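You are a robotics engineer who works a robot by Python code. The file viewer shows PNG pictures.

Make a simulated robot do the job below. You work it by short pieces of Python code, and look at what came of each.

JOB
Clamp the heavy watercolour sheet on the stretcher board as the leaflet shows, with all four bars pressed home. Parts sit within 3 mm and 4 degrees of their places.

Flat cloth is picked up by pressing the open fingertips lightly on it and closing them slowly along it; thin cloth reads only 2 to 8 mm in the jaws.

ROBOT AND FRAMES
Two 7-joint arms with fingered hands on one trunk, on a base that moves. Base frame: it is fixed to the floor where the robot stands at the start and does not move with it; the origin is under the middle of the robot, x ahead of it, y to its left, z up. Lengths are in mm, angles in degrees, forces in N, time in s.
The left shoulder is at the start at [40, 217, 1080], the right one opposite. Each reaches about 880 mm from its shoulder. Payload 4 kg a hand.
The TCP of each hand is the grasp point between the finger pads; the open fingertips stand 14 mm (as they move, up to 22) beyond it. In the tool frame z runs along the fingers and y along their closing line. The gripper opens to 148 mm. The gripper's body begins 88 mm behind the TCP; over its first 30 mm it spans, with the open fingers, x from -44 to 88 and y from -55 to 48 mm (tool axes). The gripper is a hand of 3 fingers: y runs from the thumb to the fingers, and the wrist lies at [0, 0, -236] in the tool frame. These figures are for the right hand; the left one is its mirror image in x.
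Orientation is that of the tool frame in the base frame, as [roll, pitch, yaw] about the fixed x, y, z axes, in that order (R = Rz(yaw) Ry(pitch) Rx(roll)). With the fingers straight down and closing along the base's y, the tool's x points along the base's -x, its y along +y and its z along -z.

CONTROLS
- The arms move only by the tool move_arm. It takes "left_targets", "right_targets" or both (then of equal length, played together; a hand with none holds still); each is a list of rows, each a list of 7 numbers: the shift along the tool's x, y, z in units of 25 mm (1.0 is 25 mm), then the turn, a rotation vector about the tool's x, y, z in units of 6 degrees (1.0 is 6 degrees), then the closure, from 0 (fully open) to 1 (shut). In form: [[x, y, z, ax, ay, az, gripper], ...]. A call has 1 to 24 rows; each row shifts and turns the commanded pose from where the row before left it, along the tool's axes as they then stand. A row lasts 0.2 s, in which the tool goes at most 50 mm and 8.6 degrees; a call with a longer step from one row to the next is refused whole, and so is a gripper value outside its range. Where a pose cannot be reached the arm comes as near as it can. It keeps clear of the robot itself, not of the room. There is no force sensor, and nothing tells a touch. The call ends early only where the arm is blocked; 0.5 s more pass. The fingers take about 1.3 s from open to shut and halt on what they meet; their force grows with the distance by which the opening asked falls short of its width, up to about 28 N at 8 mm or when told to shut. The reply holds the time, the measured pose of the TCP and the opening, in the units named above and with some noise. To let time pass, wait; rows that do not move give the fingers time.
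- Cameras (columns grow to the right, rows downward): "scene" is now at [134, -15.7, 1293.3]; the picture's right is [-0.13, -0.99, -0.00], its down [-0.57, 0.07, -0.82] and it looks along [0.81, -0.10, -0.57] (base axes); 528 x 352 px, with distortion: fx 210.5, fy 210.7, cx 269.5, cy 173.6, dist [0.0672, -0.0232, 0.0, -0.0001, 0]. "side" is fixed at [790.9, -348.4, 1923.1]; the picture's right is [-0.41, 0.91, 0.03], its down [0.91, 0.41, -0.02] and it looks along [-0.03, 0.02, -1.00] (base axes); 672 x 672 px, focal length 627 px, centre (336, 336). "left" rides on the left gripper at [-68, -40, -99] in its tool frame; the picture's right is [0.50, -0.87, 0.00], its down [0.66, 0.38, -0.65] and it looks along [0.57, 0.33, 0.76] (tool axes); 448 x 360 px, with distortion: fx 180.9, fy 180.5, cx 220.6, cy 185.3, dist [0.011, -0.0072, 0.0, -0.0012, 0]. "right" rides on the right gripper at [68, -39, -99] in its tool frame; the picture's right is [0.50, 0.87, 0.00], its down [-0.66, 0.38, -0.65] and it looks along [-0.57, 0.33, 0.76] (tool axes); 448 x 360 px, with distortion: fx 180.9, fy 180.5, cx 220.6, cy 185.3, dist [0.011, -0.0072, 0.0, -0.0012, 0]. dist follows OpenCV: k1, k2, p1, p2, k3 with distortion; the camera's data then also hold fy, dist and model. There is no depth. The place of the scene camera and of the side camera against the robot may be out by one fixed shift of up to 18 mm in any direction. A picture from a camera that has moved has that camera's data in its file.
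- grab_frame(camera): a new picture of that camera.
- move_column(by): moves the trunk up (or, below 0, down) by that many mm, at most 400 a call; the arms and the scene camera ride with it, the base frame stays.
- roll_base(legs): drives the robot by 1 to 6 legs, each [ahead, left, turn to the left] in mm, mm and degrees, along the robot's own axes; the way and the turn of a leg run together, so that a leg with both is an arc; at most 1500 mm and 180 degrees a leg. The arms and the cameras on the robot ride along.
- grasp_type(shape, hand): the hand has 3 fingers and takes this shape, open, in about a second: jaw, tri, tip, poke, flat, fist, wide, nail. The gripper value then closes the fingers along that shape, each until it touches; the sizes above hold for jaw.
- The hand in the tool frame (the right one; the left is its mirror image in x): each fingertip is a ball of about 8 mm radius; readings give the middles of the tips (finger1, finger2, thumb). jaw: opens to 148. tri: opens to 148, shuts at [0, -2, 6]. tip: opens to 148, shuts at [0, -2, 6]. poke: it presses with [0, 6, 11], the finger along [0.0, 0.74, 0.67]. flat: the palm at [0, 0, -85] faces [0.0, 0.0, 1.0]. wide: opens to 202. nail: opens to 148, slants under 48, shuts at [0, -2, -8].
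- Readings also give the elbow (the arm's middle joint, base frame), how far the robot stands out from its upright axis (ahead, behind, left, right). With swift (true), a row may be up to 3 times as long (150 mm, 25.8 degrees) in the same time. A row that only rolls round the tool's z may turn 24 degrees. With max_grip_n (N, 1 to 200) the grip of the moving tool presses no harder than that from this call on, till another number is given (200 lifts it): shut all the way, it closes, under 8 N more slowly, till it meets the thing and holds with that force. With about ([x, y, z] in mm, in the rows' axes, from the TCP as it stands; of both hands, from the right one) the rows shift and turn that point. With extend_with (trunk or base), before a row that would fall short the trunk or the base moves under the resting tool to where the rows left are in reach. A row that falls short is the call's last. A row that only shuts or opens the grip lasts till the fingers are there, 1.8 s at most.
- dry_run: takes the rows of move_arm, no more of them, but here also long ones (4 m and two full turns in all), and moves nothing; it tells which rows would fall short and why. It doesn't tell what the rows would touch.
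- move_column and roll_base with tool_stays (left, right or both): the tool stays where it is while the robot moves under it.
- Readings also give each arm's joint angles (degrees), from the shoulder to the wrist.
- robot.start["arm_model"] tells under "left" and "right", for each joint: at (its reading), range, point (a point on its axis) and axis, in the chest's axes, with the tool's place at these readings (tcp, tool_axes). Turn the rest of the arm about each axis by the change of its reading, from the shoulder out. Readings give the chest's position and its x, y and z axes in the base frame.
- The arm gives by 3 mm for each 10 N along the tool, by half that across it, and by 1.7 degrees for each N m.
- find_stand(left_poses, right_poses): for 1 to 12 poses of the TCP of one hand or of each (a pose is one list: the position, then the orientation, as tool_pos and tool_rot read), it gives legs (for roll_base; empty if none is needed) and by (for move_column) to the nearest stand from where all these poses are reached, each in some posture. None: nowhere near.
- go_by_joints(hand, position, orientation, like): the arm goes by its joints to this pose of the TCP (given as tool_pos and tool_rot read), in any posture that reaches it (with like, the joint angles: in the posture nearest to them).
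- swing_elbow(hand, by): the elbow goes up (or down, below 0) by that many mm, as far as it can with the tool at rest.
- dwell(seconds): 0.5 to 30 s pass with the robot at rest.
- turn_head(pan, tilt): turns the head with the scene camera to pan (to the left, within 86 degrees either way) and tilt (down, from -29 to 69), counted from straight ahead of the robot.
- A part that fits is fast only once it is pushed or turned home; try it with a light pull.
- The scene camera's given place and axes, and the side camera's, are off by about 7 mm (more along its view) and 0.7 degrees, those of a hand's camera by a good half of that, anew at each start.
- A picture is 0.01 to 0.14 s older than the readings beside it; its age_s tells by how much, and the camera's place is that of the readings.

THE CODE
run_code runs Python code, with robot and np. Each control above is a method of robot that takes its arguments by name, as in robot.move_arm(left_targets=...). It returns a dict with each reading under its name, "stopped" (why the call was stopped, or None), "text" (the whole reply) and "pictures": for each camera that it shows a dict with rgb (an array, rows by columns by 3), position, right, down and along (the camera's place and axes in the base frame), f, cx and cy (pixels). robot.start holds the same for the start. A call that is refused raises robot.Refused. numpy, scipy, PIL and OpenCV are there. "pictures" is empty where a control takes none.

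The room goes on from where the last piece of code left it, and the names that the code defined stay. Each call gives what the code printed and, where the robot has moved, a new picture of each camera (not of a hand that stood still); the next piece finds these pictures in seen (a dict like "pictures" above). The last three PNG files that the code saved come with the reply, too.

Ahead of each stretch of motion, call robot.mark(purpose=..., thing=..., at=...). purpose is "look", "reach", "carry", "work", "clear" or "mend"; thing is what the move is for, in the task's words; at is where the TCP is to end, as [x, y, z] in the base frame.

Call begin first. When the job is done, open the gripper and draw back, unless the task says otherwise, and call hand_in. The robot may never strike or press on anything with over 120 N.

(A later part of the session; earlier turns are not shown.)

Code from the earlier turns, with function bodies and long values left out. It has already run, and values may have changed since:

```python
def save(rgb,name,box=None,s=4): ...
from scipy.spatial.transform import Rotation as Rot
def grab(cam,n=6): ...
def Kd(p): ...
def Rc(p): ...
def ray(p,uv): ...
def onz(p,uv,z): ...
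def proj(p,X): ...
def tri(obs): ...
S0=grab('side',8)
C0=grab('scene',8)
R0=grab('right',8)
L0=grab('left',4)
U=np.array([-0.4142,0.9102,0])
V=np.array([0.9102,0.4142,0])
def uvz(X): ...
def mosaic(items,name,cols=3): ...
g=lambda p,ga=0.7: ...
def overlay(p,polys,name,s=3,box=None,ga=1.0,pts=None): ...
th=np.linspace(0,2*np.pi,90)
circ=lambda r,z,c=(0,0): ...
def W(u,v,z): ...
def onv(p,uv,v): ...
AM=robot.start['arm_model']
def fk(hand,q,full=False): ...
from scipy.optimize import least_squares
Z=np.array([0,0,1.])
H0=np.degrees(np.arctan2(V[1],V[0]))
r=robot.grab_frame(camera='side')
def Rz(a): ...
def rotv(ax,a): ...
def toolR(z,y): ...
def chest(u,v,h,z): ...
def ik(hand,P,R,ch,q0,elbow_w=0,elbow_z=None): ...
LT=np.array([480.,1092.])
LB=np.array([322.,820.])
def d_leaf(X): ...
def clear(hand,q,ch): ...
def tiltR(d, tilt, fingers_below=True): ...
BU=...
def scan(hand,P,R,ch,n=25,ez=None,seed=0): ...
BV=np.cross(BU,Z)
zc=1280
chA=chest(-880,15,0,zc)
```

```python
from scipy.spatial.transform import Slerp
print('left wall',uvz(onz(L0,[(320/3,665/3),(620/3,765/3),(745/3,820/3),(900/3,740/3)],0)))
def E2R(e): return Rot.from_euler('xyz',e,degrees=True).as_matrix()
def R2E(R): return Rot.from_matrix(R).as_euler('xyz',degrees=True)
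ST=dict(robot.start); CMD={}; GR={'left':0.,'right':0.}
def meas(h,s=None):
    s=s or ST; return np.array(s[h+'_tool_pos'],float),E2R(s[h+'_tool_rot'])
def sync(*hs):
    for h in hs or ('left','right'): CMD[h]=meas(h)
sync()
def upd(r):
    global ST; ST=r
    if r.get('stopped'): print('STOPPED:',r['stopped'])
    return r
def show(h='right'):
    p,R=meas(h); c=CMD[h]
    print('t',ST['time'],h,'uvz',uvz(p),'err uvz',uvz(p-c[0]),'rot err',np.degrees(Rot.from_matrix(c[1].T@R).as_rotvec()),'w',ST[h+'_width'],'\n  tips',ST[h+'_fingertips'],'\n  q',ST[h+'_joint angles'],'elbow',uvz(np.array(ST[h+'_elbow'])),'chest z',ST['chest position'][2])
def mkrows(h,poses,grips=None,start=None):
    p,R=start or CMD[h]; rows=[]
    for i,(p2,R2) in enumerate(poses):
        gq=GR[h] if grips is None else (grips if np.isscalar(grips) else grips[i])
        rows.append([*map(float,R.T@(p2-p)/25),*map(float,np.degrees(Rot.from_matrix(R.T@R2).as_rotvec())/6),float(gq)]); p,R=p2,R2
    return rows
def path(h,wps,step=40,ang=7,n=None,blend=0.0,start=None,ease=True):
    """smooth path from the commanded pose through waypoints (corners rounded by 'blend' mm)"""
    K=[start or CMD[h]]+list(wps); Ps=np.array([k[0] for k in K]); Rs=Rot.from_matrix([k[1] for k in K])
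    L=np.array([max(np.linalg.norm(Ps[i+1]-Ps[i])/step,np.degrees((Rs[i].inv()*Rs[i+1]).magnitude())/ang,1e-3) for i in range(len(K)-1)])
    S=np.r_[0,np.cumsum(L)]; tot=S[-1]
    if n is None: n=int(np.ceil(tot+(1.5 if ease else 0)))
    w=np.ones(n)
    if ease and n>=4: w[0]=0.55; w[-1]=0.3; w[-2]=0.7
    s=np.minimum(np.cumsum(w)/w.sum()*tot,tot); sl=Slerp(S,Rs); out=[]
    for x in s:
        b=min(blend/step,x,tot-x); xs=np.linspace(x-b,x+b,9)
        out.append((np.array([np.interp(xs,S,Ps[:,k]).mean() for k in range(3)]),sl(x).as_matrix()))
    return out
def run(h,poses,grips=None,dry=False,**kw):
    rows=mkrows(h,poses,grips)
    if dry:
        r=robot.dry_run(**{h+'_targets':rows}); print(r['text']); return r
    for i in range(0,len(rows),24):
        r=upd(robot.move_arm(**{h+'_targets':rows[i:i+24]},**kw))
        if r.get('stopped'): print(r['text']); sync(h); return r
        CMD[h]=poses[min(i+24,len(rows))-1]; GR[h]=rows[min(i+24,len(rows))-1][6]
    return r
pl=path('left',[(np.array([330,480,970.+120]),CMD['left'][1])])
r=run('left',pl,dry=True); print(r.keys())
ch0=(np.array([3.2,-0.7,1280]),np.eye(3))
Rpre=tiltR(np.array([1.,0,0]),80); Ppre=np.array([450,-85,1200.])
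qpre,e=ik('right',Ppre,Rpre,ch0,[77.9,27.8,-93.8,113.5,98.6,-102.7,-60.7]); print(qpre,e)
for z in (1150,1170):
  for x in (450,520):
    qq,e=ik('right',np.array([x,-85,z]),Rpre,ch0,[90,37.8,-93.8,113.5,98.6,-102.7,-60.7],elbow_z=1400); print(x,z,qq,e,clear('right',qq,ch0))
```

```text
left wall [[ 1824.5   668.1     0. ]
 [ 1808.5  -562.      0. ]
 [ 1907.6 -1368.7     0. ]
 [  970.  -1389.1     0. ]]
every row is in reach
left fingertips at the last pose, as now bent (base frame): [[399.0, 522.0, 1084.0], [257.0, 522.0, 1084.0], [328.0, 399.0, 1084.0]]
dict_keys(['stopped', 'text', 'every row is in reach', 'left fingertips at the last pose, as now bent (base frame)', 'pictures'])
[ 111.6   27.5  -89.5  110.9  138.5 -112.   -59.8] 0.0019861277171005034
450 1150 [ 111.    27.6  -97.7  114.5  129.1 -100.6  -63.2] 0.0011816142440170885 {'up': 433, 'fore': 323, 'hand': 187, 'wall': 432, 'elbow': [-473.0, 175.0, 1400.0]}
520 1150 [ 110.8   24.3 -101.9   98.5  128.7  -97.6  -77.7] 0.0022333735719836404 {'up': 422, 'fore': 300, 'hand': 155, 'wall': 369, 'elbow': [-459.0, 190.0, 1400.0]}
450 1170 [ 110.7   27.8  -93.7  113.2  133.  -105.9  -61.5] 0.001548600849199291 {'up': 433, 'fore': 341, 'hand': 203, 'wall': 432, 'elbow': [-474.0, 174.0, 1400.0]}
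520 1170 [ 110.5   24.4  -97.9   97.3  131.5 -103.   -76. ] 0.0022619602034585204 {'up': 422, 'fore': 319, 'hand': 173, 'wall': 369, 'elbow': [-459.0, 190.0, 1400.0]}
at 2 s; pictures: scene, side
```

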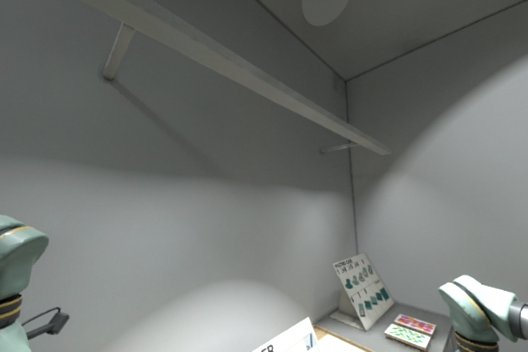

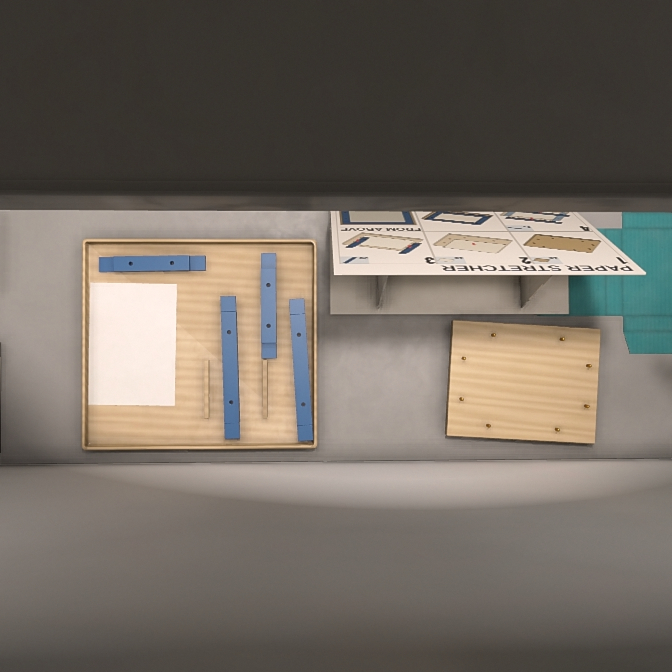

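```python
robot.mark(purpose='reach',thing='heavy watercolour sheet',at=W(-965,465,900).tolist())
upd(robot.move_column(by=200)); sync()
show('left');show('right')
r=run('left',path('left',[(np.array([330,480,1190.]),CMD['left'][1])],step=45)); show('left')
try:
    r=upd(robot.go_by_joints(hand='right',position=[450,-85,1190],orientation=R2E(Rpre).tolist(),like=[100,28,-88,112,125,-112,-60]))
    print(r['text'])
except robot.Refused as e: print('refused',e)
sync('right')
```

```text
t 4.6 left uvz [ -48.9  544.5 1290.4] err uvz [0. 0. 0.] rot err [0. 0. 0.] w 147.8 
  tips [[-71.4, 40.8, 5.8], [71.3, 41.3, 5.4], [0.1, -82.2, 5.6]] 
  q [123.5, 29.7, -100.3, 79.9, -107.8, 127.1, -84.7] elbow [ 207.4  444.8 1458.3] chest z 1278.7
t 4.6 right uvz [-679.3  140.2 1163.6] err uvz [0. 0. 0.] rot err [0. 0. 0.] w 148.1 
  tips [[71.0, 41.3, 5.8], [-71.2, 40.9, 5.0], [0.0, -81.7, 6.0]] 
  q [-29.1, 108.5, 32.2, 85.8, -111.3, 113.4, 58.4] elbow [-559.4 -113.9 1381.6] chest z 1278.7
t 8.1 left uvz [ 301.1  499.1 1190.4] err uvz [ 0.9 -0.1  0.4] rot err [ 0.1 -0.   0. ] w 147.8 
  tips [[-71.4, 40.8, 5.8], [71.3, 41.3, 5.4], [0.1, -82.2, 5.6]] 
  q [143.6, 84.7, -118.5, 111.9, -133.6, 144.8, -118.9] elbow [ 488.9  317.7 1322.2] chest z 1278.5
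time: 15.3
left_tool_pos: [328.6, 481.3, 1190.1]
left_tool_rot: [180.0, -0.2, 180.0]
left_width: 147.8
left_shape: jaw
left_fingertips: [[-71.4, 40.8, 5.8], [71.3, 41.3, 5.4], [0.1, -82.2, 5.6]]
left_joint angles: [144.9, 84.8, -120.0, 112.3, -133.2, 144.3, -118.3]
left_elbow: [86.7, 578.0, 1322.4]
right_tool_pos: [450.0, -85.7, 1189.7]
right_tool_rot: [-170.0, 0.0, -90.1]
right_width: 148.1
right_shape: jaw
right_fingertips: [[71.0, 41.3, 5.8], [-71.2, 40.9, 5.0], [0.0, -81.7, 6.0]]
right_joint angles: [112.3, 27.9, -91.3, 112.9, 136.7, -109.3, -59.8]
right_elbow: [348.4, -358.3, 1408.3]
trunk travel left (down, up): [-450.0, 56.0]
robot x, y, heading: [0.5, -1.9, 0.1]
stands out: [542.0, 276.0, 647.0, 418.0]
chest position: [4.0, 1.9, 1280.7]
chest axes: [[1.0, 0.0, -0.0035], [0.0, 1.0, -0.0015], [0.0035, 0.0015, 1.0]]
head pan, tilt: [-19.9, -9.9]
at 15 s; pictures: scene, right, left, side
```

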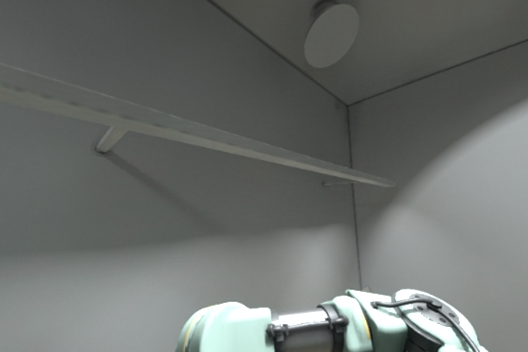

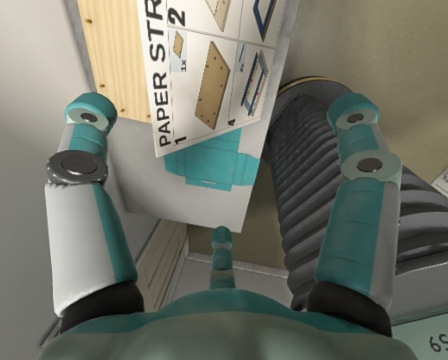

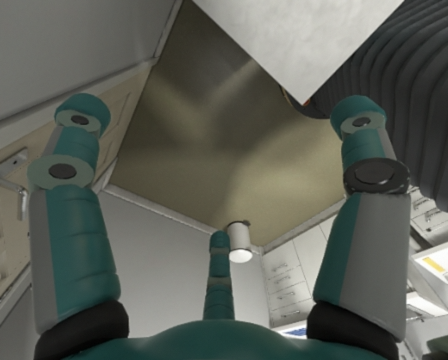

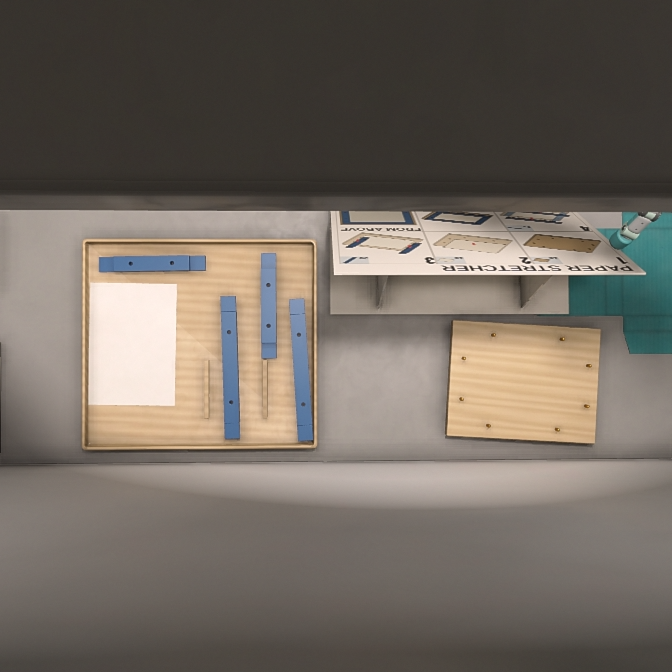

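```python
LOG={}
def snap(name,cams=('right','side'),n=5):
    LOG[name]={'st':{k:v for k,v in ST.items() if k!='pictures'},'cmd':dict(CMD)}
    for c in cams: LOG[name][c]=grab(c,n)
    return LOG[name]
LOG['start']={'st':{k:v for k,v in robot.start.items() if k!='pictures'},'right':R0,'left':L0,'side':S0,'scene':C0}
snap('pre',('right','side','left'))
def leg_to(u,v,h):
    x,y,hd=ST['robot x, y, heading']; d=Rz(-hd)@(W(u,v,0)-[x,y,0]); t=H0+h-hd
    d=Rz(-t/2)@d/np.sinc(t/360); return [float(d[0]),float(d[1]),float(t)]
def stand(): x,y,hd=ST['robot x, y, heading']; return np.array([*uvz(np.array([x,y,0]))[:2],hd-H0])
lg=leg_to(-880,5,0); print(lg)
r=upd(robot.roll_base(legs=[lg])); print(stand()); sync(); show('right')
r=upd(robot.turn_head(pan=-5,tilt=52))
```

```text
[191.9794311310831, -863.6645952930753, 24.36861199332994]
[-880.9   -0.5   -0.3]
t 20.2 right uvz [-965.7  451.5 1190.7] err uvz [0. 0. 0.] rot err [0. 0. 0.] w 148.1 
  tips [[71.0, 41.3, 5.8], [-71.2, 40.9, 5.0], [0.0, -81.7, 6.0]] 
  q [112.4, 27.8, -91.3, 112.9, 136.8, -109.3, -59.7] elbow [-1243.1   353.1  1408.7] chest z 1280.7
at 22 s; pictures: scene, right, left, side
```

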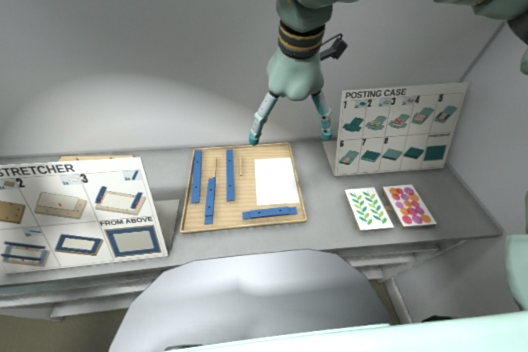

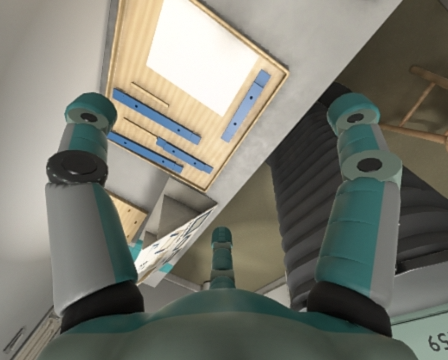

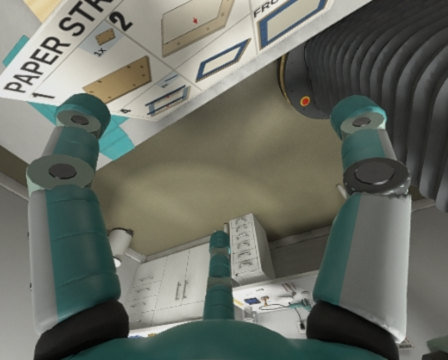

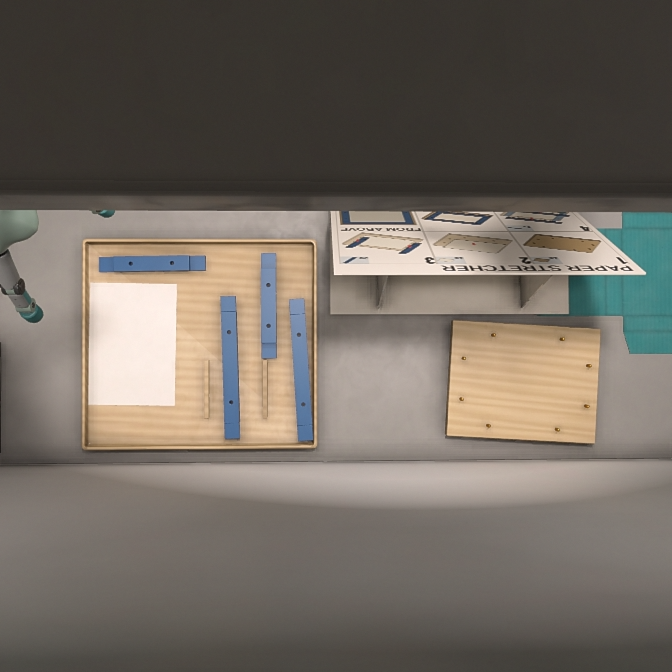

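```python
snap('A0',('right','side','scene','left'))
print('stool feet',uvz(onz(LOG['A0']['right'],[(379,125),(411,68)],0)))
robot.mark(purpose='reach',thing='heavy watercolour sheet',at=W(-965,464,845).tolist())
R80=tiltR(V,80)
ps=path('right',[(W(-965,462,960),R80)],step=40)
r=run('right',ps,grips=np.linspace(0,0.7,len(ps)+1)[1:]); show()
s=snap('A1',('right','side','scene'))
save(s['right']['rgb'],'a.png',None,3)
save(LOG['A0']['right']['rgb'],'b.png',(90,0,310,220),6)
```

```text
stool feet [[-1135.1  -420.9     0. ]
 [-1409.8  -282.1     0. ]]
t 24.1 right uvz [-966.   460.9  958.7] err uvz [-0.9 -1.1 -1.3] rot err [-0.1 -0.3 -0.2] w 46.2 
  tips [[20.1, 12.1, 4.3], [-20.7, 12.0, 4.1], [0.0, -33.0, 5.0]] 
  q [81.6, 27.9, -96.2, 114.4, 99.8, -100.0, -61.0] elbow [-1243.2   372.3  1229.6] chest z 1279.1
at 24 s; pictures: scene, right, side, a.png, b.png
```

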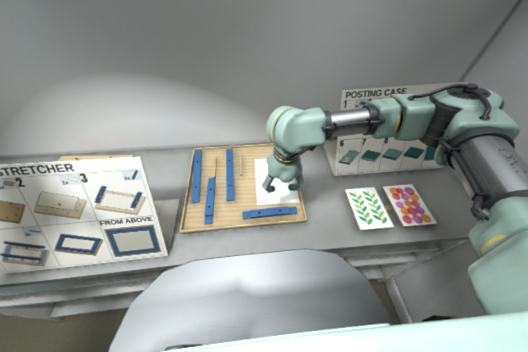

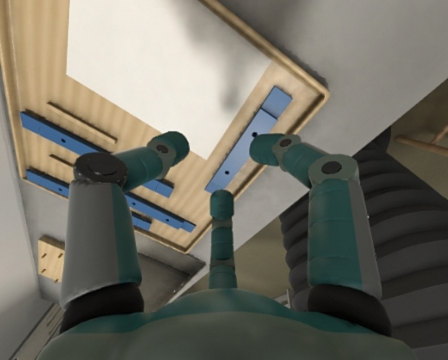

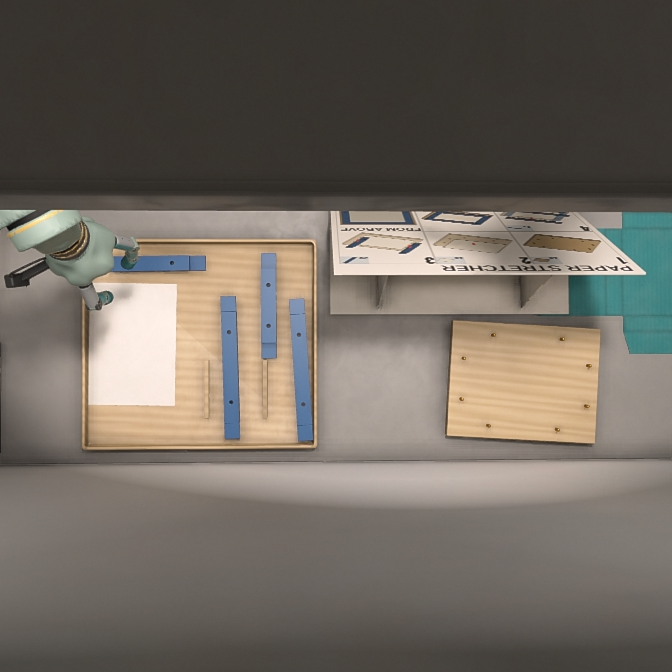

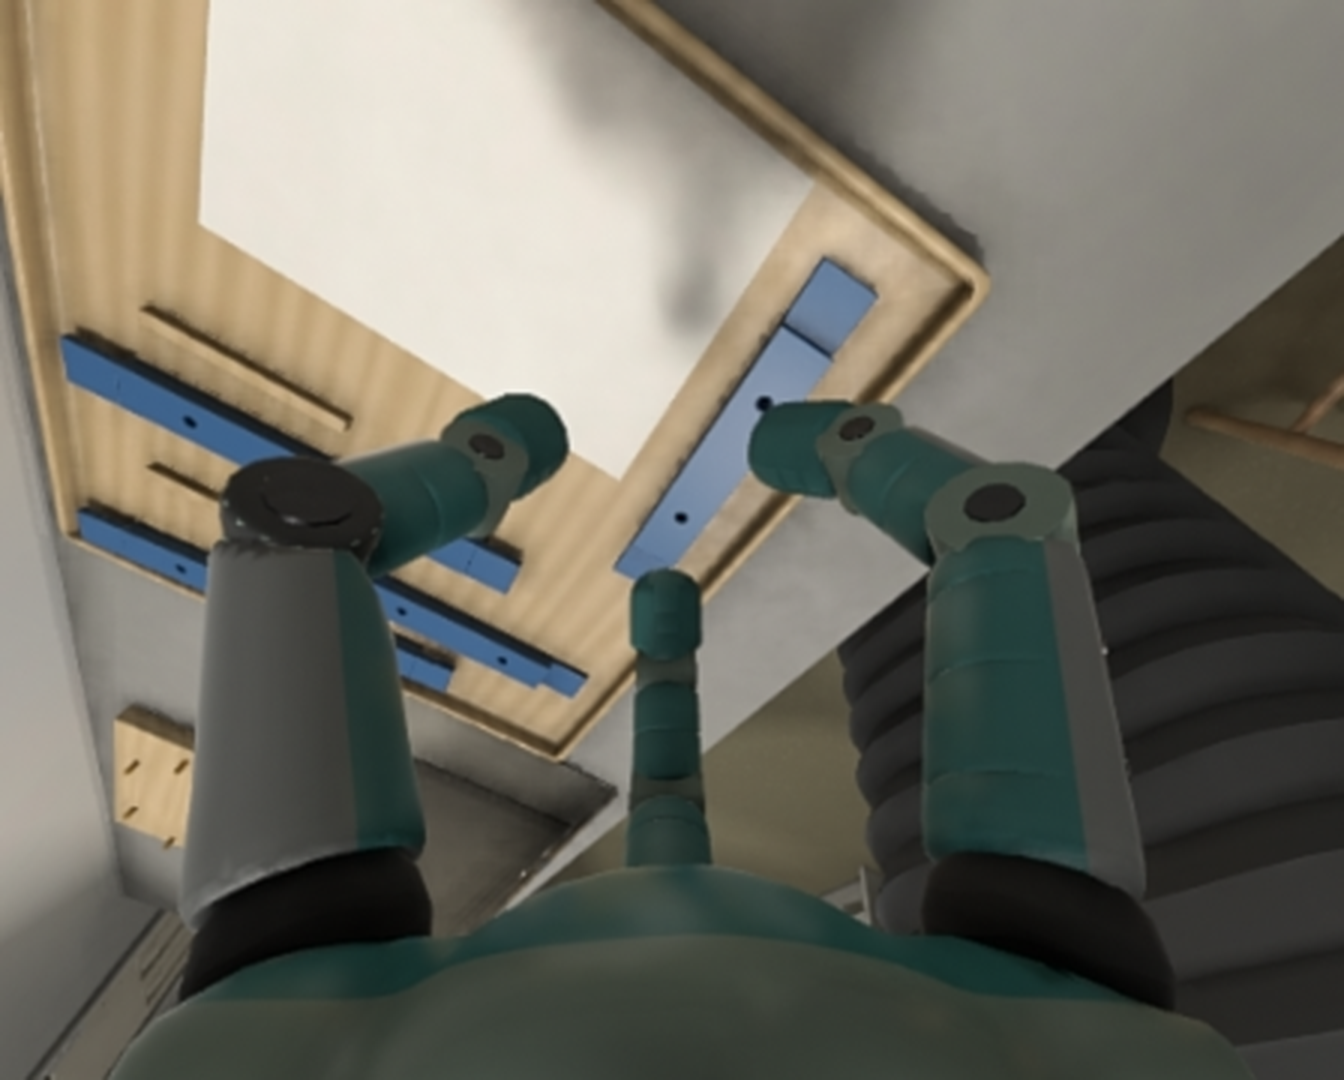

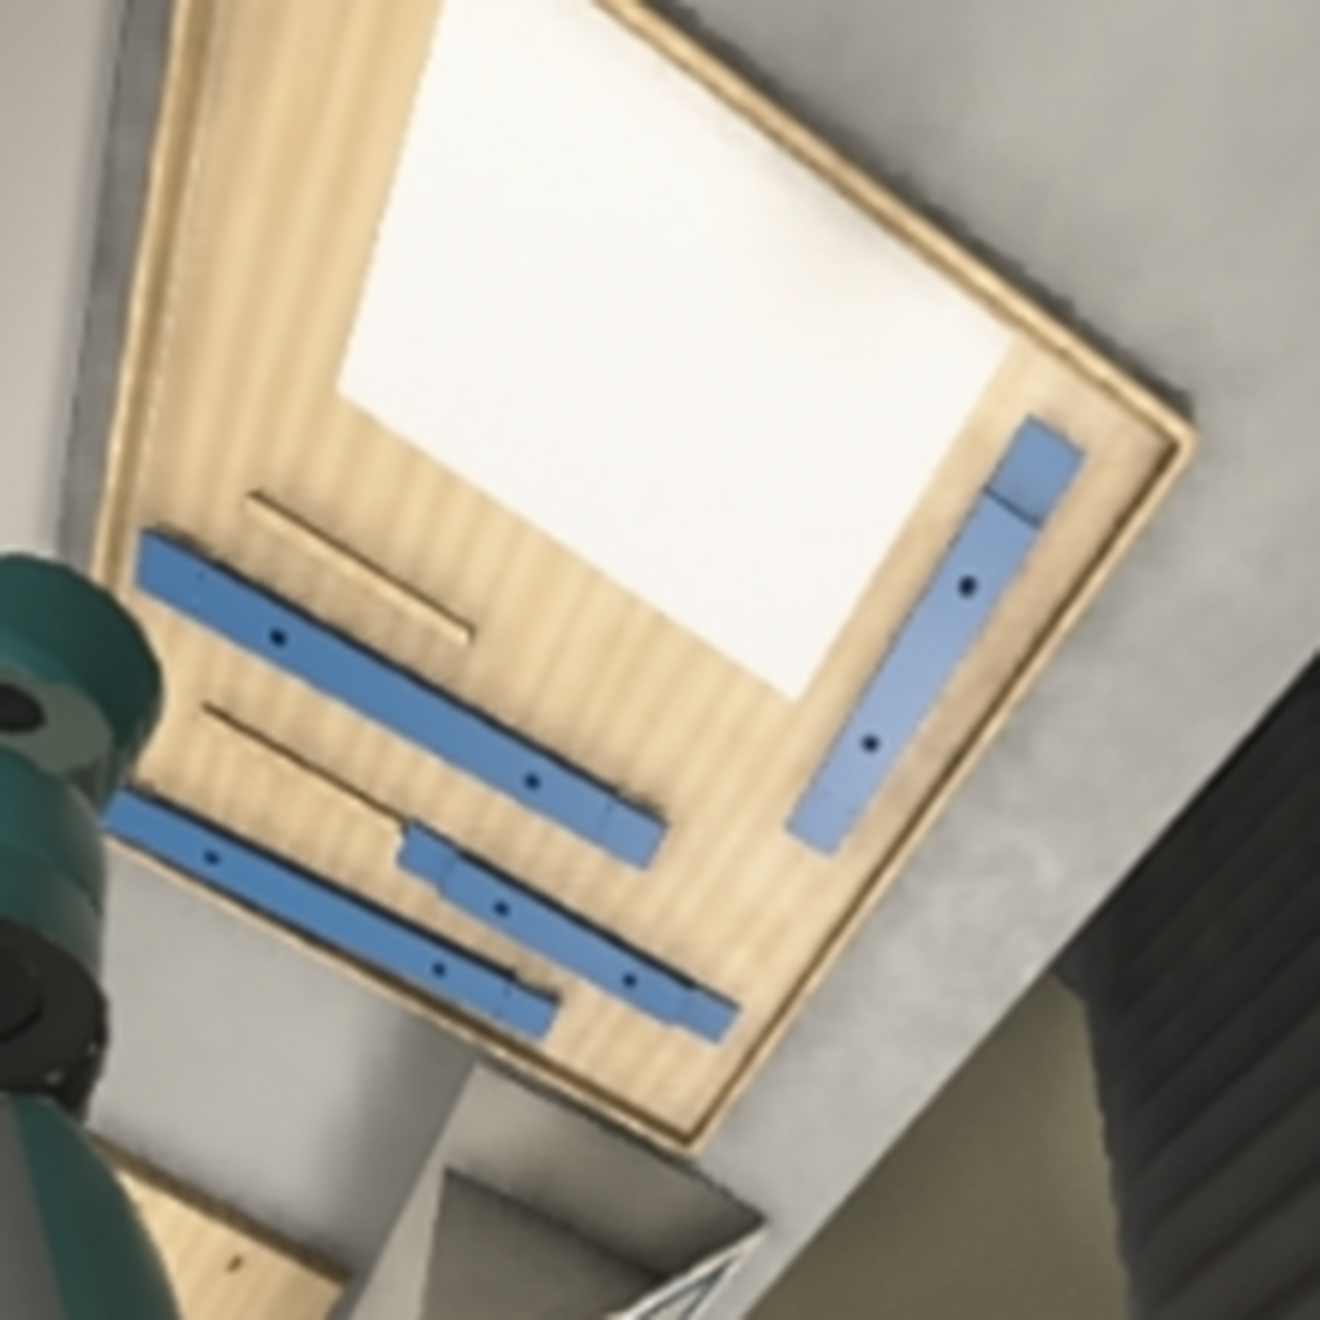

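```python
from scipy import ndimage as ndi
def dark_c(p,uv,rad=3.0,ch=2):
    im=p['rgb'][...,ch]; c=np.array(uv,float)
    for it in range(4):
        gx,gy=np.meshgrid(np.arange(-rad,rad+.01,.25),np.arange(-rad,rad+.01,.25)); m=np.hypot(gx,gy)<=rad
        vals=ndi.map_coordinates(im,[c[1]+gy,c[0]+gx],order=1); bg=np.percentile(vals[m],75); mn=vals[m].min()
        w=np.clip(bg-0.3*(bg-mn)-vals,0,None)*m; c=c+[(w*gx).sum()/w.sum(),(w*gy).sum()/w.sum()]
    return c
def px(X,Y,s,box=(0,0)): return np.array([box[0]+X/s-0.5,box[1]+Y/s-0.5])
OBS=[]  # (snap,cam,name,uv,sigma)
def add(sn,cam,d,s,box=(0,0),dark=None,sig=0.3):
    for nm,(X,Y) in d.items():
        uv=px(X,Y,s,box)
        if dark: uv=dark_c(LOG[sn][cam],uv,dark)
        OBS.append((sn,cam,nm,uv,sig))
add('start','side',dict(s1a=(243,174),s1b=(408,172),s2a=(793,260),s2b=(793,423),l1a=(635,448),l1b=(644,729),l2a=(915,459),l2b=(933,737)),4,(70,220),3.5,0.15)
add('start','side',dict(shNR=(82,252),shNL=(428,257),shFL=(420,743)),4,(70,220),None,0.35)
add('A0','right',dict(s1a=(967,586),s1b=(870,743),s2a=(629,980),s2b=(501,908),l1a=(532,781),l1b=(278,637),l2a=(438,970),l2b=(211,857)),6,(90,0),2.5,0.2)
add('A0','right',dict(shNL=(796,702),shFL=(337,389)),6,(90,0),None,0.4)
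add('A1','right',dict(s1b=(681,517),s2a=(503,660),s2b=(402,610),l1b=(189,421),l2b=(181,567)),3,(0,0),3,0.2)
add('A1','right',dict(s1a=(763,403),shNL=(621,483),shFL=(198,222)),3,(0,0),None,0.4)
add('start','right',dict(s2a=(633,262),s2b=(637,310),l1a=(551,314),l2a=(703,321)),3.4,(0,170),1.8,0.3)
def corr(p,c):
    q=dict(p); R=Rc(p); R2=R@Rot.from_rotvec(np.radians(c[3:6])).as_matrix()
    q['position']=p['position']+R@c[:3]; q['right'],q['down'],q['along']=R2.T; return q
CAL={k:np.zeros(6) for k in('side','right','left','scene')}
def cam(sn,c): return corr(LOG[sn][c],CAL[c])
def BA(extra=None,known=None,verbose=True,cams=('side','right')):
    known=known or {}
    names=sorted({o[2] for o in OBS if o[2] not in known and o[1] in cams}); views=sorted({(o[0],o[1]) for o in OBS if o[1]!='side' and o[1] in cams})
    X0=[]
    for n in names:
        ob=[(cam(o[0],o[1]),o[3]) for o in OBS if o[2]==n and o[1] in cams]; X0.append(tri(ob)[0] if len(ob)>1 else onz(ob[0][0],ob[0][1],825)[0])
    x0=np.r_[np.concatenate([CAL[c] for c in cams]),np.zeros(6*len(views)),np.ravel(X0)]
    pri={'side':[10,10,10,.5,.5,.5],'scene':[10,10,10,.5,.5,.5],'right':[2,2,3,.3,.3,.3],'left':[2,2,3,.3,.3,.3]}
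    def un(x):
        C={c:x[6*i:6*i+6] for i,c in enumerate(cams)}; o=6*len(cams); D={v:x[o+6*i:o+6*i+6] for i,v in enumerate(views)}; o+=6*len(views)
        return C,D,{**dict(zip(names,x[o:].reshape(-1,3))),**known}
    def f(x,det=False):
        C,D,X=un(x); e=[]; dd=[]; cc={}
        for sn,c,n,uv,sg in OBS:
            if c not in cams: continue
            if (sn,c) not in cc: cc[sn,c]=corr(LOG[sn][c],C[c]+D.get((sn,c),0))
            d=proj(cc[sn,c],X[n])[0]-uv; e.append(d/sg); dd.append((sn,c,n,np.round(d,2).tolist()))
        if det: return dd
        for c in cams: e.append(C[c]/pri[c])
        for v in views: e.append(D[v]/[.3,.3,.3,.06,.06,.06])
        if extra: e.append(extra(X))
        return np.concatenate(e)
    s=least_squares(f,x0,loss='soft_l1',f_scale=2); C,D,X=un(s.x); CAL.update(C)
    sd=un(np.sqrt(np.diag(np.linalg.pinv(s.jac.T@s.jac))))
    if verbose:
        print('cost',s.cost,len(s.fun)-len(s.x))
        for c in cams: print(c,np.round(C[c],2).tolist(),'+-',np.round(sd[0][c],2).tolist())
        for n in names: print(n,uvz(X[n]),'+-',sd[2][n])
        print([d for d in f(s.x,True) if np.hypot(*d[3])>0.5])
    return X
def ex1(X):
    hs=np.array([X[n][2] for n in('s1a','s1b','s2a','s2b','l1a','l1b','l2a','l2b')]); ss=np.array([X[n][2] for n in('shNR','shNL','shFL')])
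    return np.r_[(hs-hs.mean())/0.2,(ss-ss.mean())/0.2]
X=BA(ex1)
for a,b in [('s1a','s1b'),('s2a','s2b'),('l1a','l1b'),('l2a','l2b'),('shNR','shNL'),('shNL','shFL')]: print(a,b,np.linalg.norm(X[a]-X[b]).round(2))
tips=lambda st,h='right': meas(h,st)[0]+np.array(st[h+'_fingertips'])@meas(h,st)[1].T
def ballo(p,c,r=8):
    d=c-p['position']; d/=np.linalg.norm(d); a=np.cross(d,[0.1,0.2,1]);a/=np.linalg.norm(a);b=np.cross(d,a); return c+r*(np.cos(th)[:,None]*a+np.sin(th)[:,None]*b)
p=cam('A1','right'); overlay(p,[ballo(p,t) for t in tips(LOG['A1']['st'])],'a.png',7,(130,110,310,240),0.6)
p=cam('A0','right'); overlay(p,[ballo(p,t) for t in tips(LOG['A0']['st'])],'b.png',4,(50,80,400,270),0.6)
p=cam('A1','side'); overlay(p,[ballo(p,t) for t in tips(LOG['A1']['st'])],'c.png',8,(0,205,160,325),0.8)
```

```text
cost 8.21368826348435 44
side [-2.16, 1.63, 9.48, -0.36, -0.0, 0.19] +- [5.9, 6.19, 4.38, 0.33, 0.32, 0.23]
right [-0.14, 0.43, -0.21, -0.08, 0.06, -0.02] +- [1.3, 1.74, 2.41, 0.11, 0.15, 0.2]
l1a [-799.2  550.8  831.9] +- [1.1 0.9 2.7]
l1b [-795.5  670.9  831.9] +- [1.4 1.3 2.7]
l2a [-679.3  555.6  831.8] +- [1.1 0.9 2.7]
l2b [-672.   675.4  831.9] +- [1.4 1.3 2.7]
s1a [-966.8  433.   831.8] +- [1.2 1.1 2.7]
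s1b [-896.6  431.8  831.9] +- [1.1 0.9 2.7]
s2a [-731.8  469.7  831.8] +- [0.9 0.7 2.7]
s2b [-731.4  540.1  831.8] +- [1.1 0.8 2.7]
shFL [-894.2  677.7  820.7] +- [1.5 1.5 2.8]
shNL [-890.2  466.6  820.7] +- [1.2 1.  2.8]
shNR [-1038.6   465.2   820.7] +- [1.6 1.5 2.8]
[('A1', 'right', 'shNL', [-0.35, -0.54])]
s1a s1b 70.19
s2a s2b 70.35
l1a l1b 120.17
l2a l2b 120.11
shNR shNL 148.41
shNL shFL 211.15
at 24 s; pictures: a.png, b.png, c.png
```

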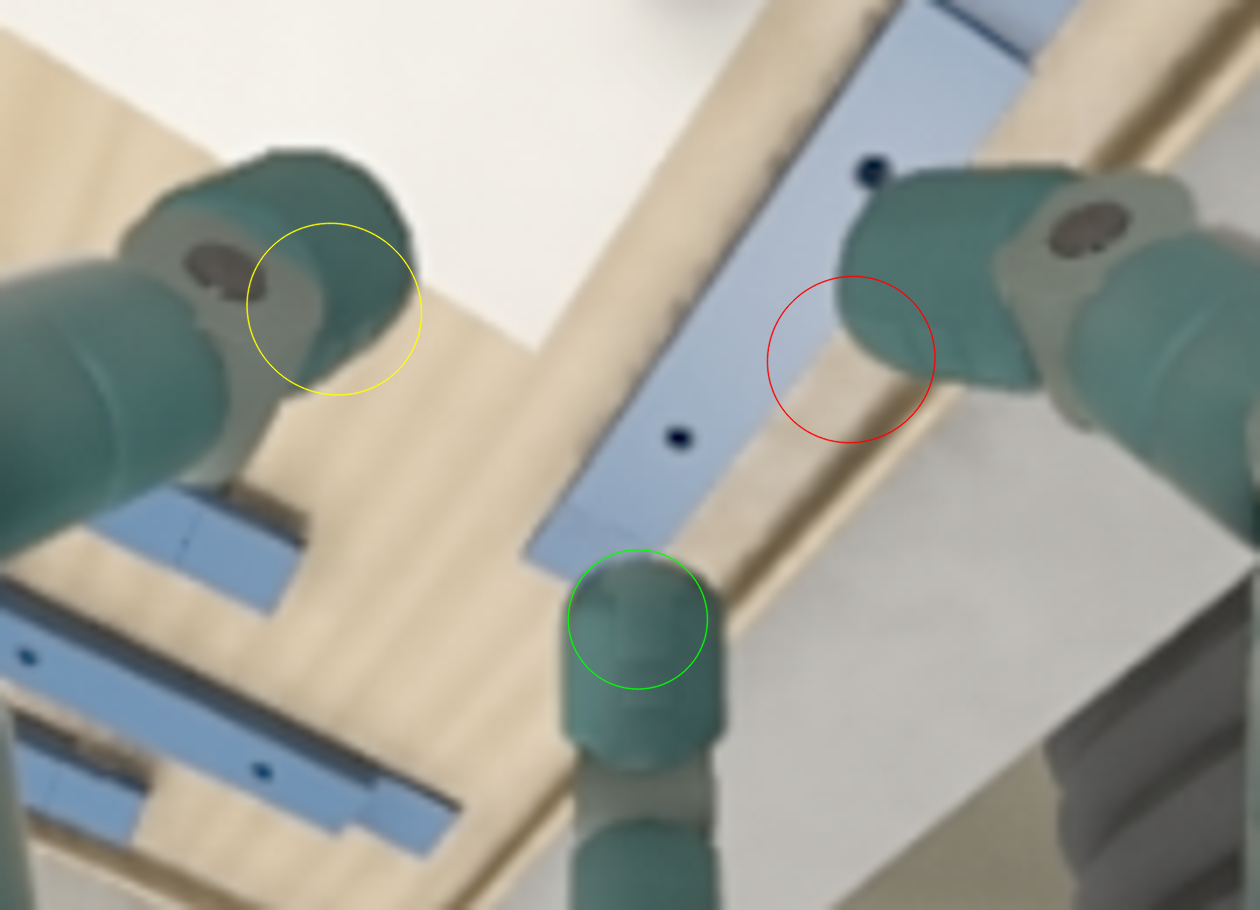

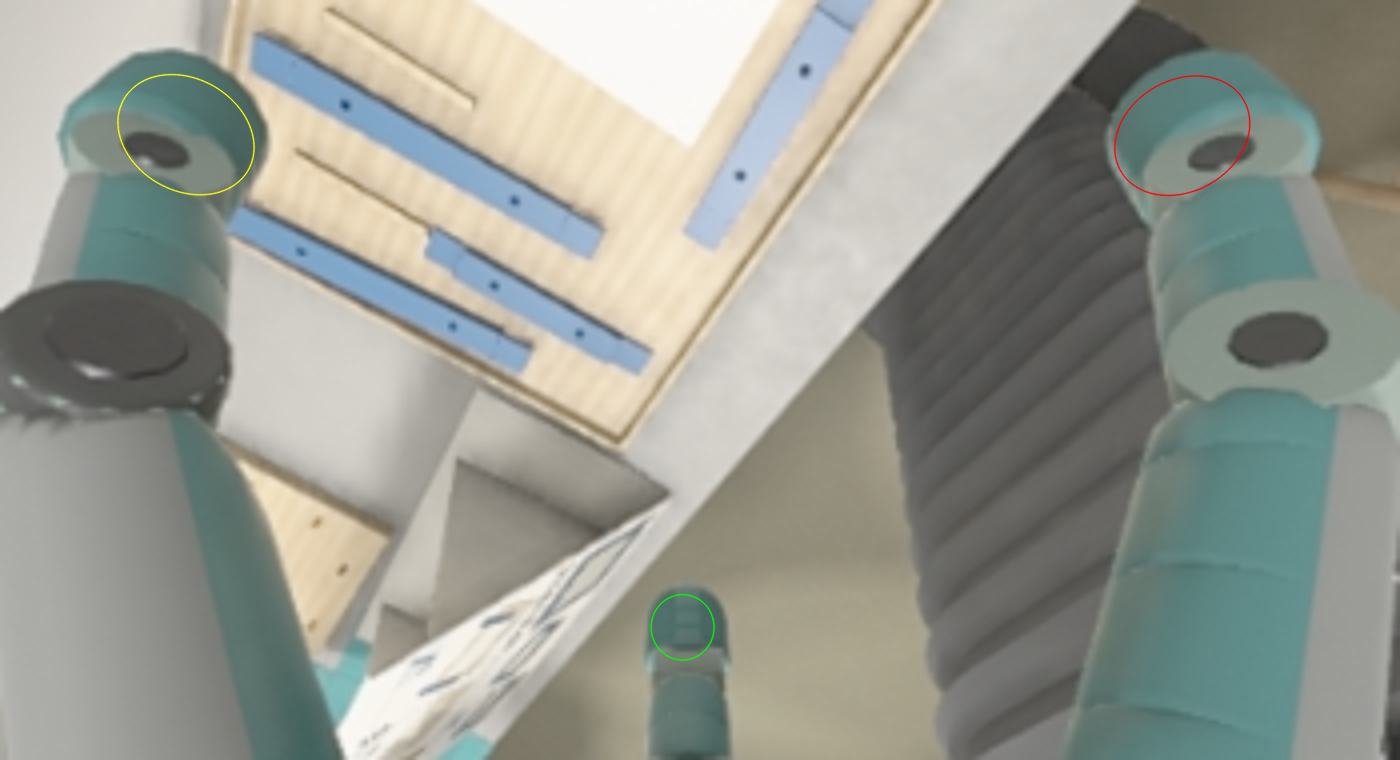

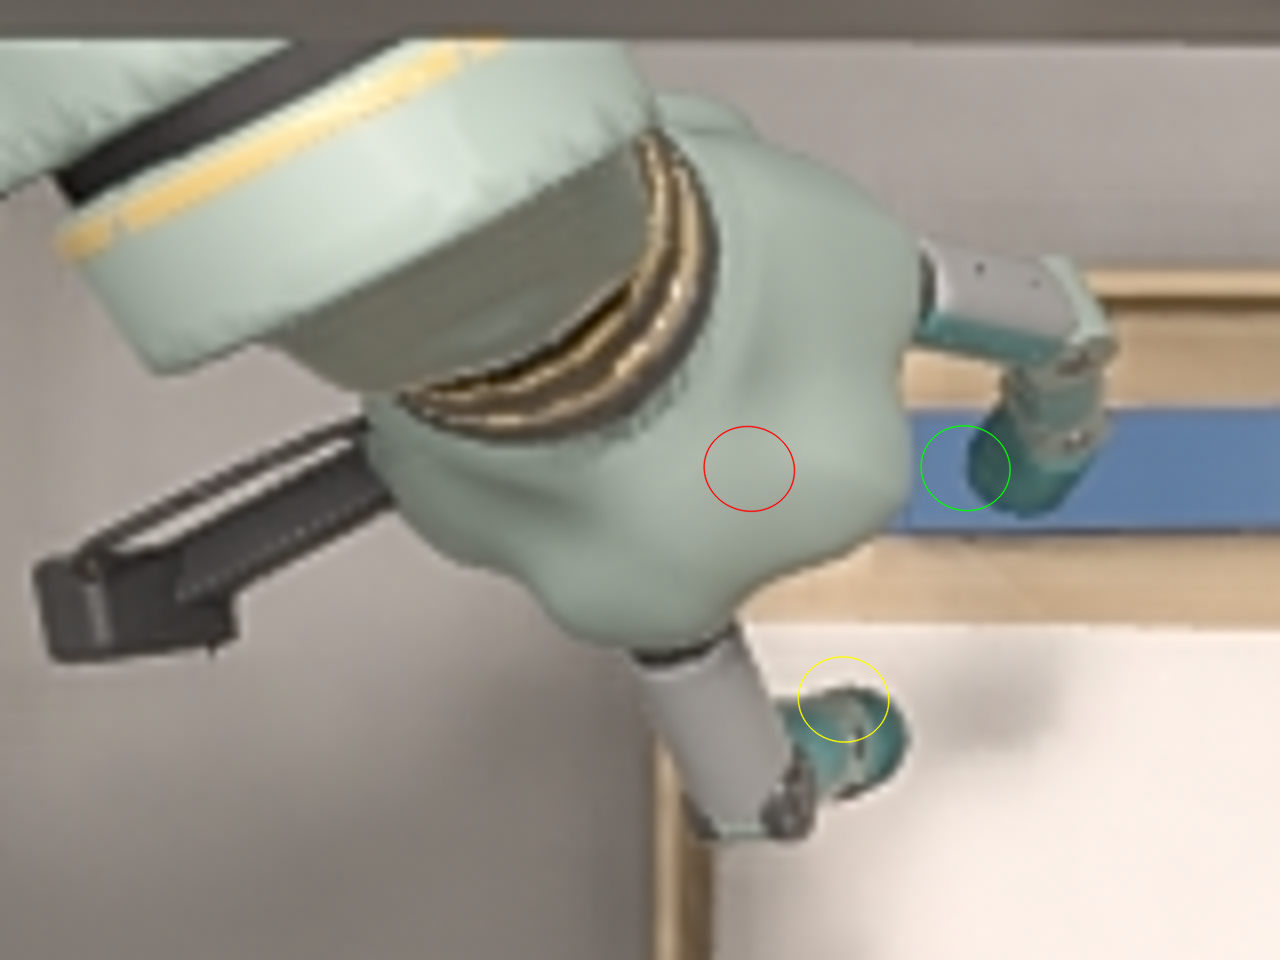

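```python
def in_tool(sn,h='right'):
    p=cam(sn,h); P,R=meas(h,LOG[sn]['st']); q=dict(p); q['position']=R.T@(p['position']-P)
    for k in('right','down','along'): q[k]=R.T@p[k]
    return q
# camera in the tool frame, averaged over the stops
cs=[in_tool(s) for s in('start','pre','A0','A1')]
for c in cs: print(c['position'],np.round(c['along'],4).tolist())
def mean_cam(cs):
    q=dict(cs[0]); q['position']=np.mean([c['position'] for c in cs],0); R=Rot.from_matrix([Rc(c) for c in cs]).mean().as_matrix(); q['right'],q['down'],q['along']=R.T; return q
TC=mean_cam(cs)
def rz(uv,dg,off):
    e=np.array([np.cos(np.radians(dg)),np.sin(np.radians(dg)),0]); t=np.cross(e,Z); t*=np.sign(t@TC['position'])
    d=ray(TC,uv)[0]; X=TC['position']+d*(off-TC['position']@t)/(d@t); return np.array([X@e,X[2]])
for nm,dg,pts in [('f1 0.7',30,[px(994,501,3),px(855,428,3)]),('th 0.7',-90,[px(302,497,3),px(486,446,3)]),('f1 open',30,[px(1277,338,4,(50,80)),px(1221,152,4,(50,80))]),('th open',-90,[px(118,338,4,(50,80)),px(157,150,4,(50,80))])]:
    a=rz(pts[0],dg,10.5);b=rz(pts[1],dg,9); print(nm,'PIP',a,'DIP',b,'len',np.linalg.norm(a-b).round(1),'slant',np.degrees(np.arctan2(a[0]-b[0],b[1]-a[1])).round())
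for nm,dg,pts in [('f1',30,[(837,280),(870,190),(950,166),(1070,168),(900,362),(1030,390)]),('th',-90,[(415,255),(370,172),(290,149),(180,185),(385,330),(300,390)])]:
    print(nm,[rz(px(*q,7,(130,110)),dg,0).round(1).tolist() for q in pts])
```

```text
[ 68.  -39.1 -99.4] [-0.5667, 0.328, 0.7559]
[ 67.7 -40.2 -98.6] [-0.5652, 0.3279, 0.757]
[ 67.7 -39.7 -99.5] [-0.5678, 0.3306, 0.754]
[ 68.5 -40.2 -99. ] [-0.5667, 0.3289, 0.7555]
f1 0.7 PIP [ 56.3 -39.8] DIP [46. -7.] len 34.4 slant 17.0
th 0.7 PIP [ 59.7 -41.4] DIP [ 42.8 -10.9] len 34.8 slant 29.0
f1 open PIP [ 66.5 -45.5] DIP [ 78.2 -13.3] len 34.3 slant -20.0
th open PIP [ 65.2 -44.7] DIP [ 77.7 -12.5] len 34.5 slant -21.0
f1 [[23.8, 18.1], [29.7, 32.8], [38.5, 29.5], [48.6, 18.1], [27.7, -0.4], [37.3, -11.9]]
th [[27.2, 20.2], [34.3, 32.3], [42.7, 28.8], [50.0, 12.6], [28.1, 4.7], [33.7, -9.3]]
at 24 s; pictures: none, as the robot has not moved
```

```python
P,R=meas('right',LOG['A1']['st'])
for nm,a,b in [('f2',(645,632),(1018,466)),('th',(318,245),(855,738))]:
    Xq,e=tri([(cam('A1','right'),px(*a,7,(130,110))),(cam('A1','side'),px(*b,8,(0,205)))]); print(nm,R.T@(Xq-P),e)
print('f1 plane',rz(px(940,268,7,(130,110)),30,0),'th plane',rz(px(318,245,7,(130,110)),-90,0))
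save(g(LOG['A1']['right'],0.55),'a.png',(60,110,380,330),4.2)
save(g(LOG['A1']['scene'],0.7),'b.png',(245,95,335,205),10)
```

```text
f2 [-27.6  15.9  10.7] [0.7, 0.7]
th [  0.9 -37.3  13.2] [0.3, 0.3]
f1 plane [33.9 11.5] th plane [36.6 13.6]
at 24 s; pictures: a.png, b.png
```

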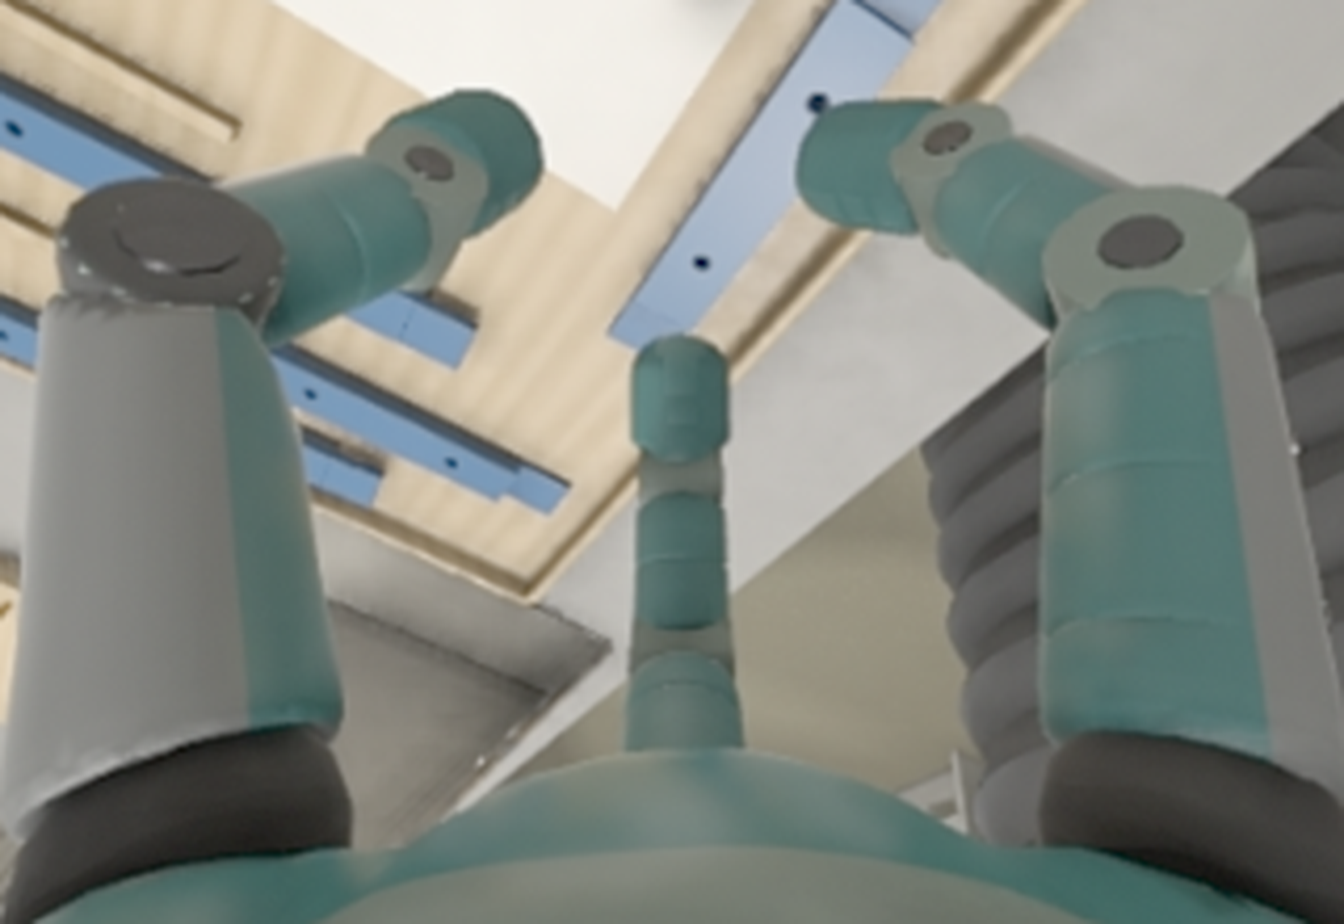

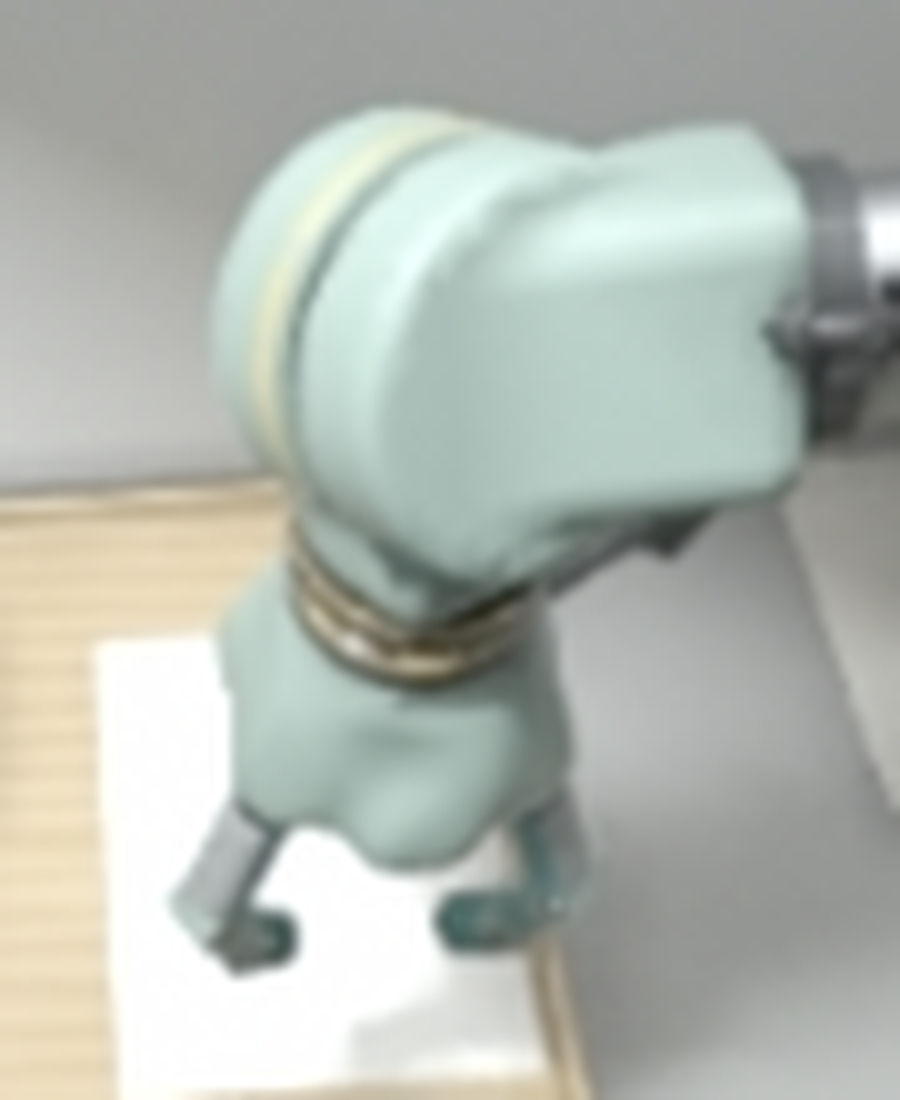

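```python
r=upd(robot.grasp_type(shape='nail',hand='right')); GR['right']=0; show()
ps=path('right',[(W(-965,466,885),R80)],n=6)
r=run('right',ps,grips=np.linspace(0,0.7,len(ps)+1)[1:]); show()
s=snap('A2',('right','side','scene'))
save(g(s['right'],0.55),'a.png',(60,60,380,300),4.2)
p=cam('A2','side'); overlay(p,[ballo(p,t) for t in tips(LOG['A2']['st'])],'c.png',8,(20,205,180,325),0.8)
print(robot.dry_run(right_targets=[[0,0,0,0,0,0,0.7]])['text'],tips(ST))
```

```text
t 25.0 right uvz [-966.1  461.   958.8] err uvz [-1.1 -1.1 -1.2] rot err [-0.1 -0.3 -0.2] w 140.9 
  tips [[70.9, 41.0, 5.9], [-70.2, 41.1, 5.8], [0.1, -82.2, 5.8]] 
  q [81.7, 28.0, -96.2, 114.4, 99.8, -100.1, -60.9] elbow [-1243.2   372.3  1229.6] chest z 1279.1
t 26.8 right uvz [-965.6  466.6  884.4] err uvz [-0.6  0.6 -0.6] rot err [-0.1 -0.3 -0.2] w 52.9 
  tips [[27.2, 15.0, -7.7], [-27.2, 14.7, -7.8], [-0.1, -35.1, -2.6]] 
  q [72.2, 26.7, -97.3, 108.1, 88.5, -95.2, -65.9] elbow [-1238.4   362.4  1173.6] chest z 1279.1
every row is in reach
right fingertips at the last pose, as now bent (base frame): [[820.0, -713.0, 892.0], [801.0, -671.0, 892.0], [849.0, -674.0, 895.0]] [[ 821.3 -717.1  889.3]
 [ 798.9 -667.5  889.7]
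 [ 855.6 -671.3  893. ]]
at 27 s; pictures: scene, right, side, a.png, c.png
```

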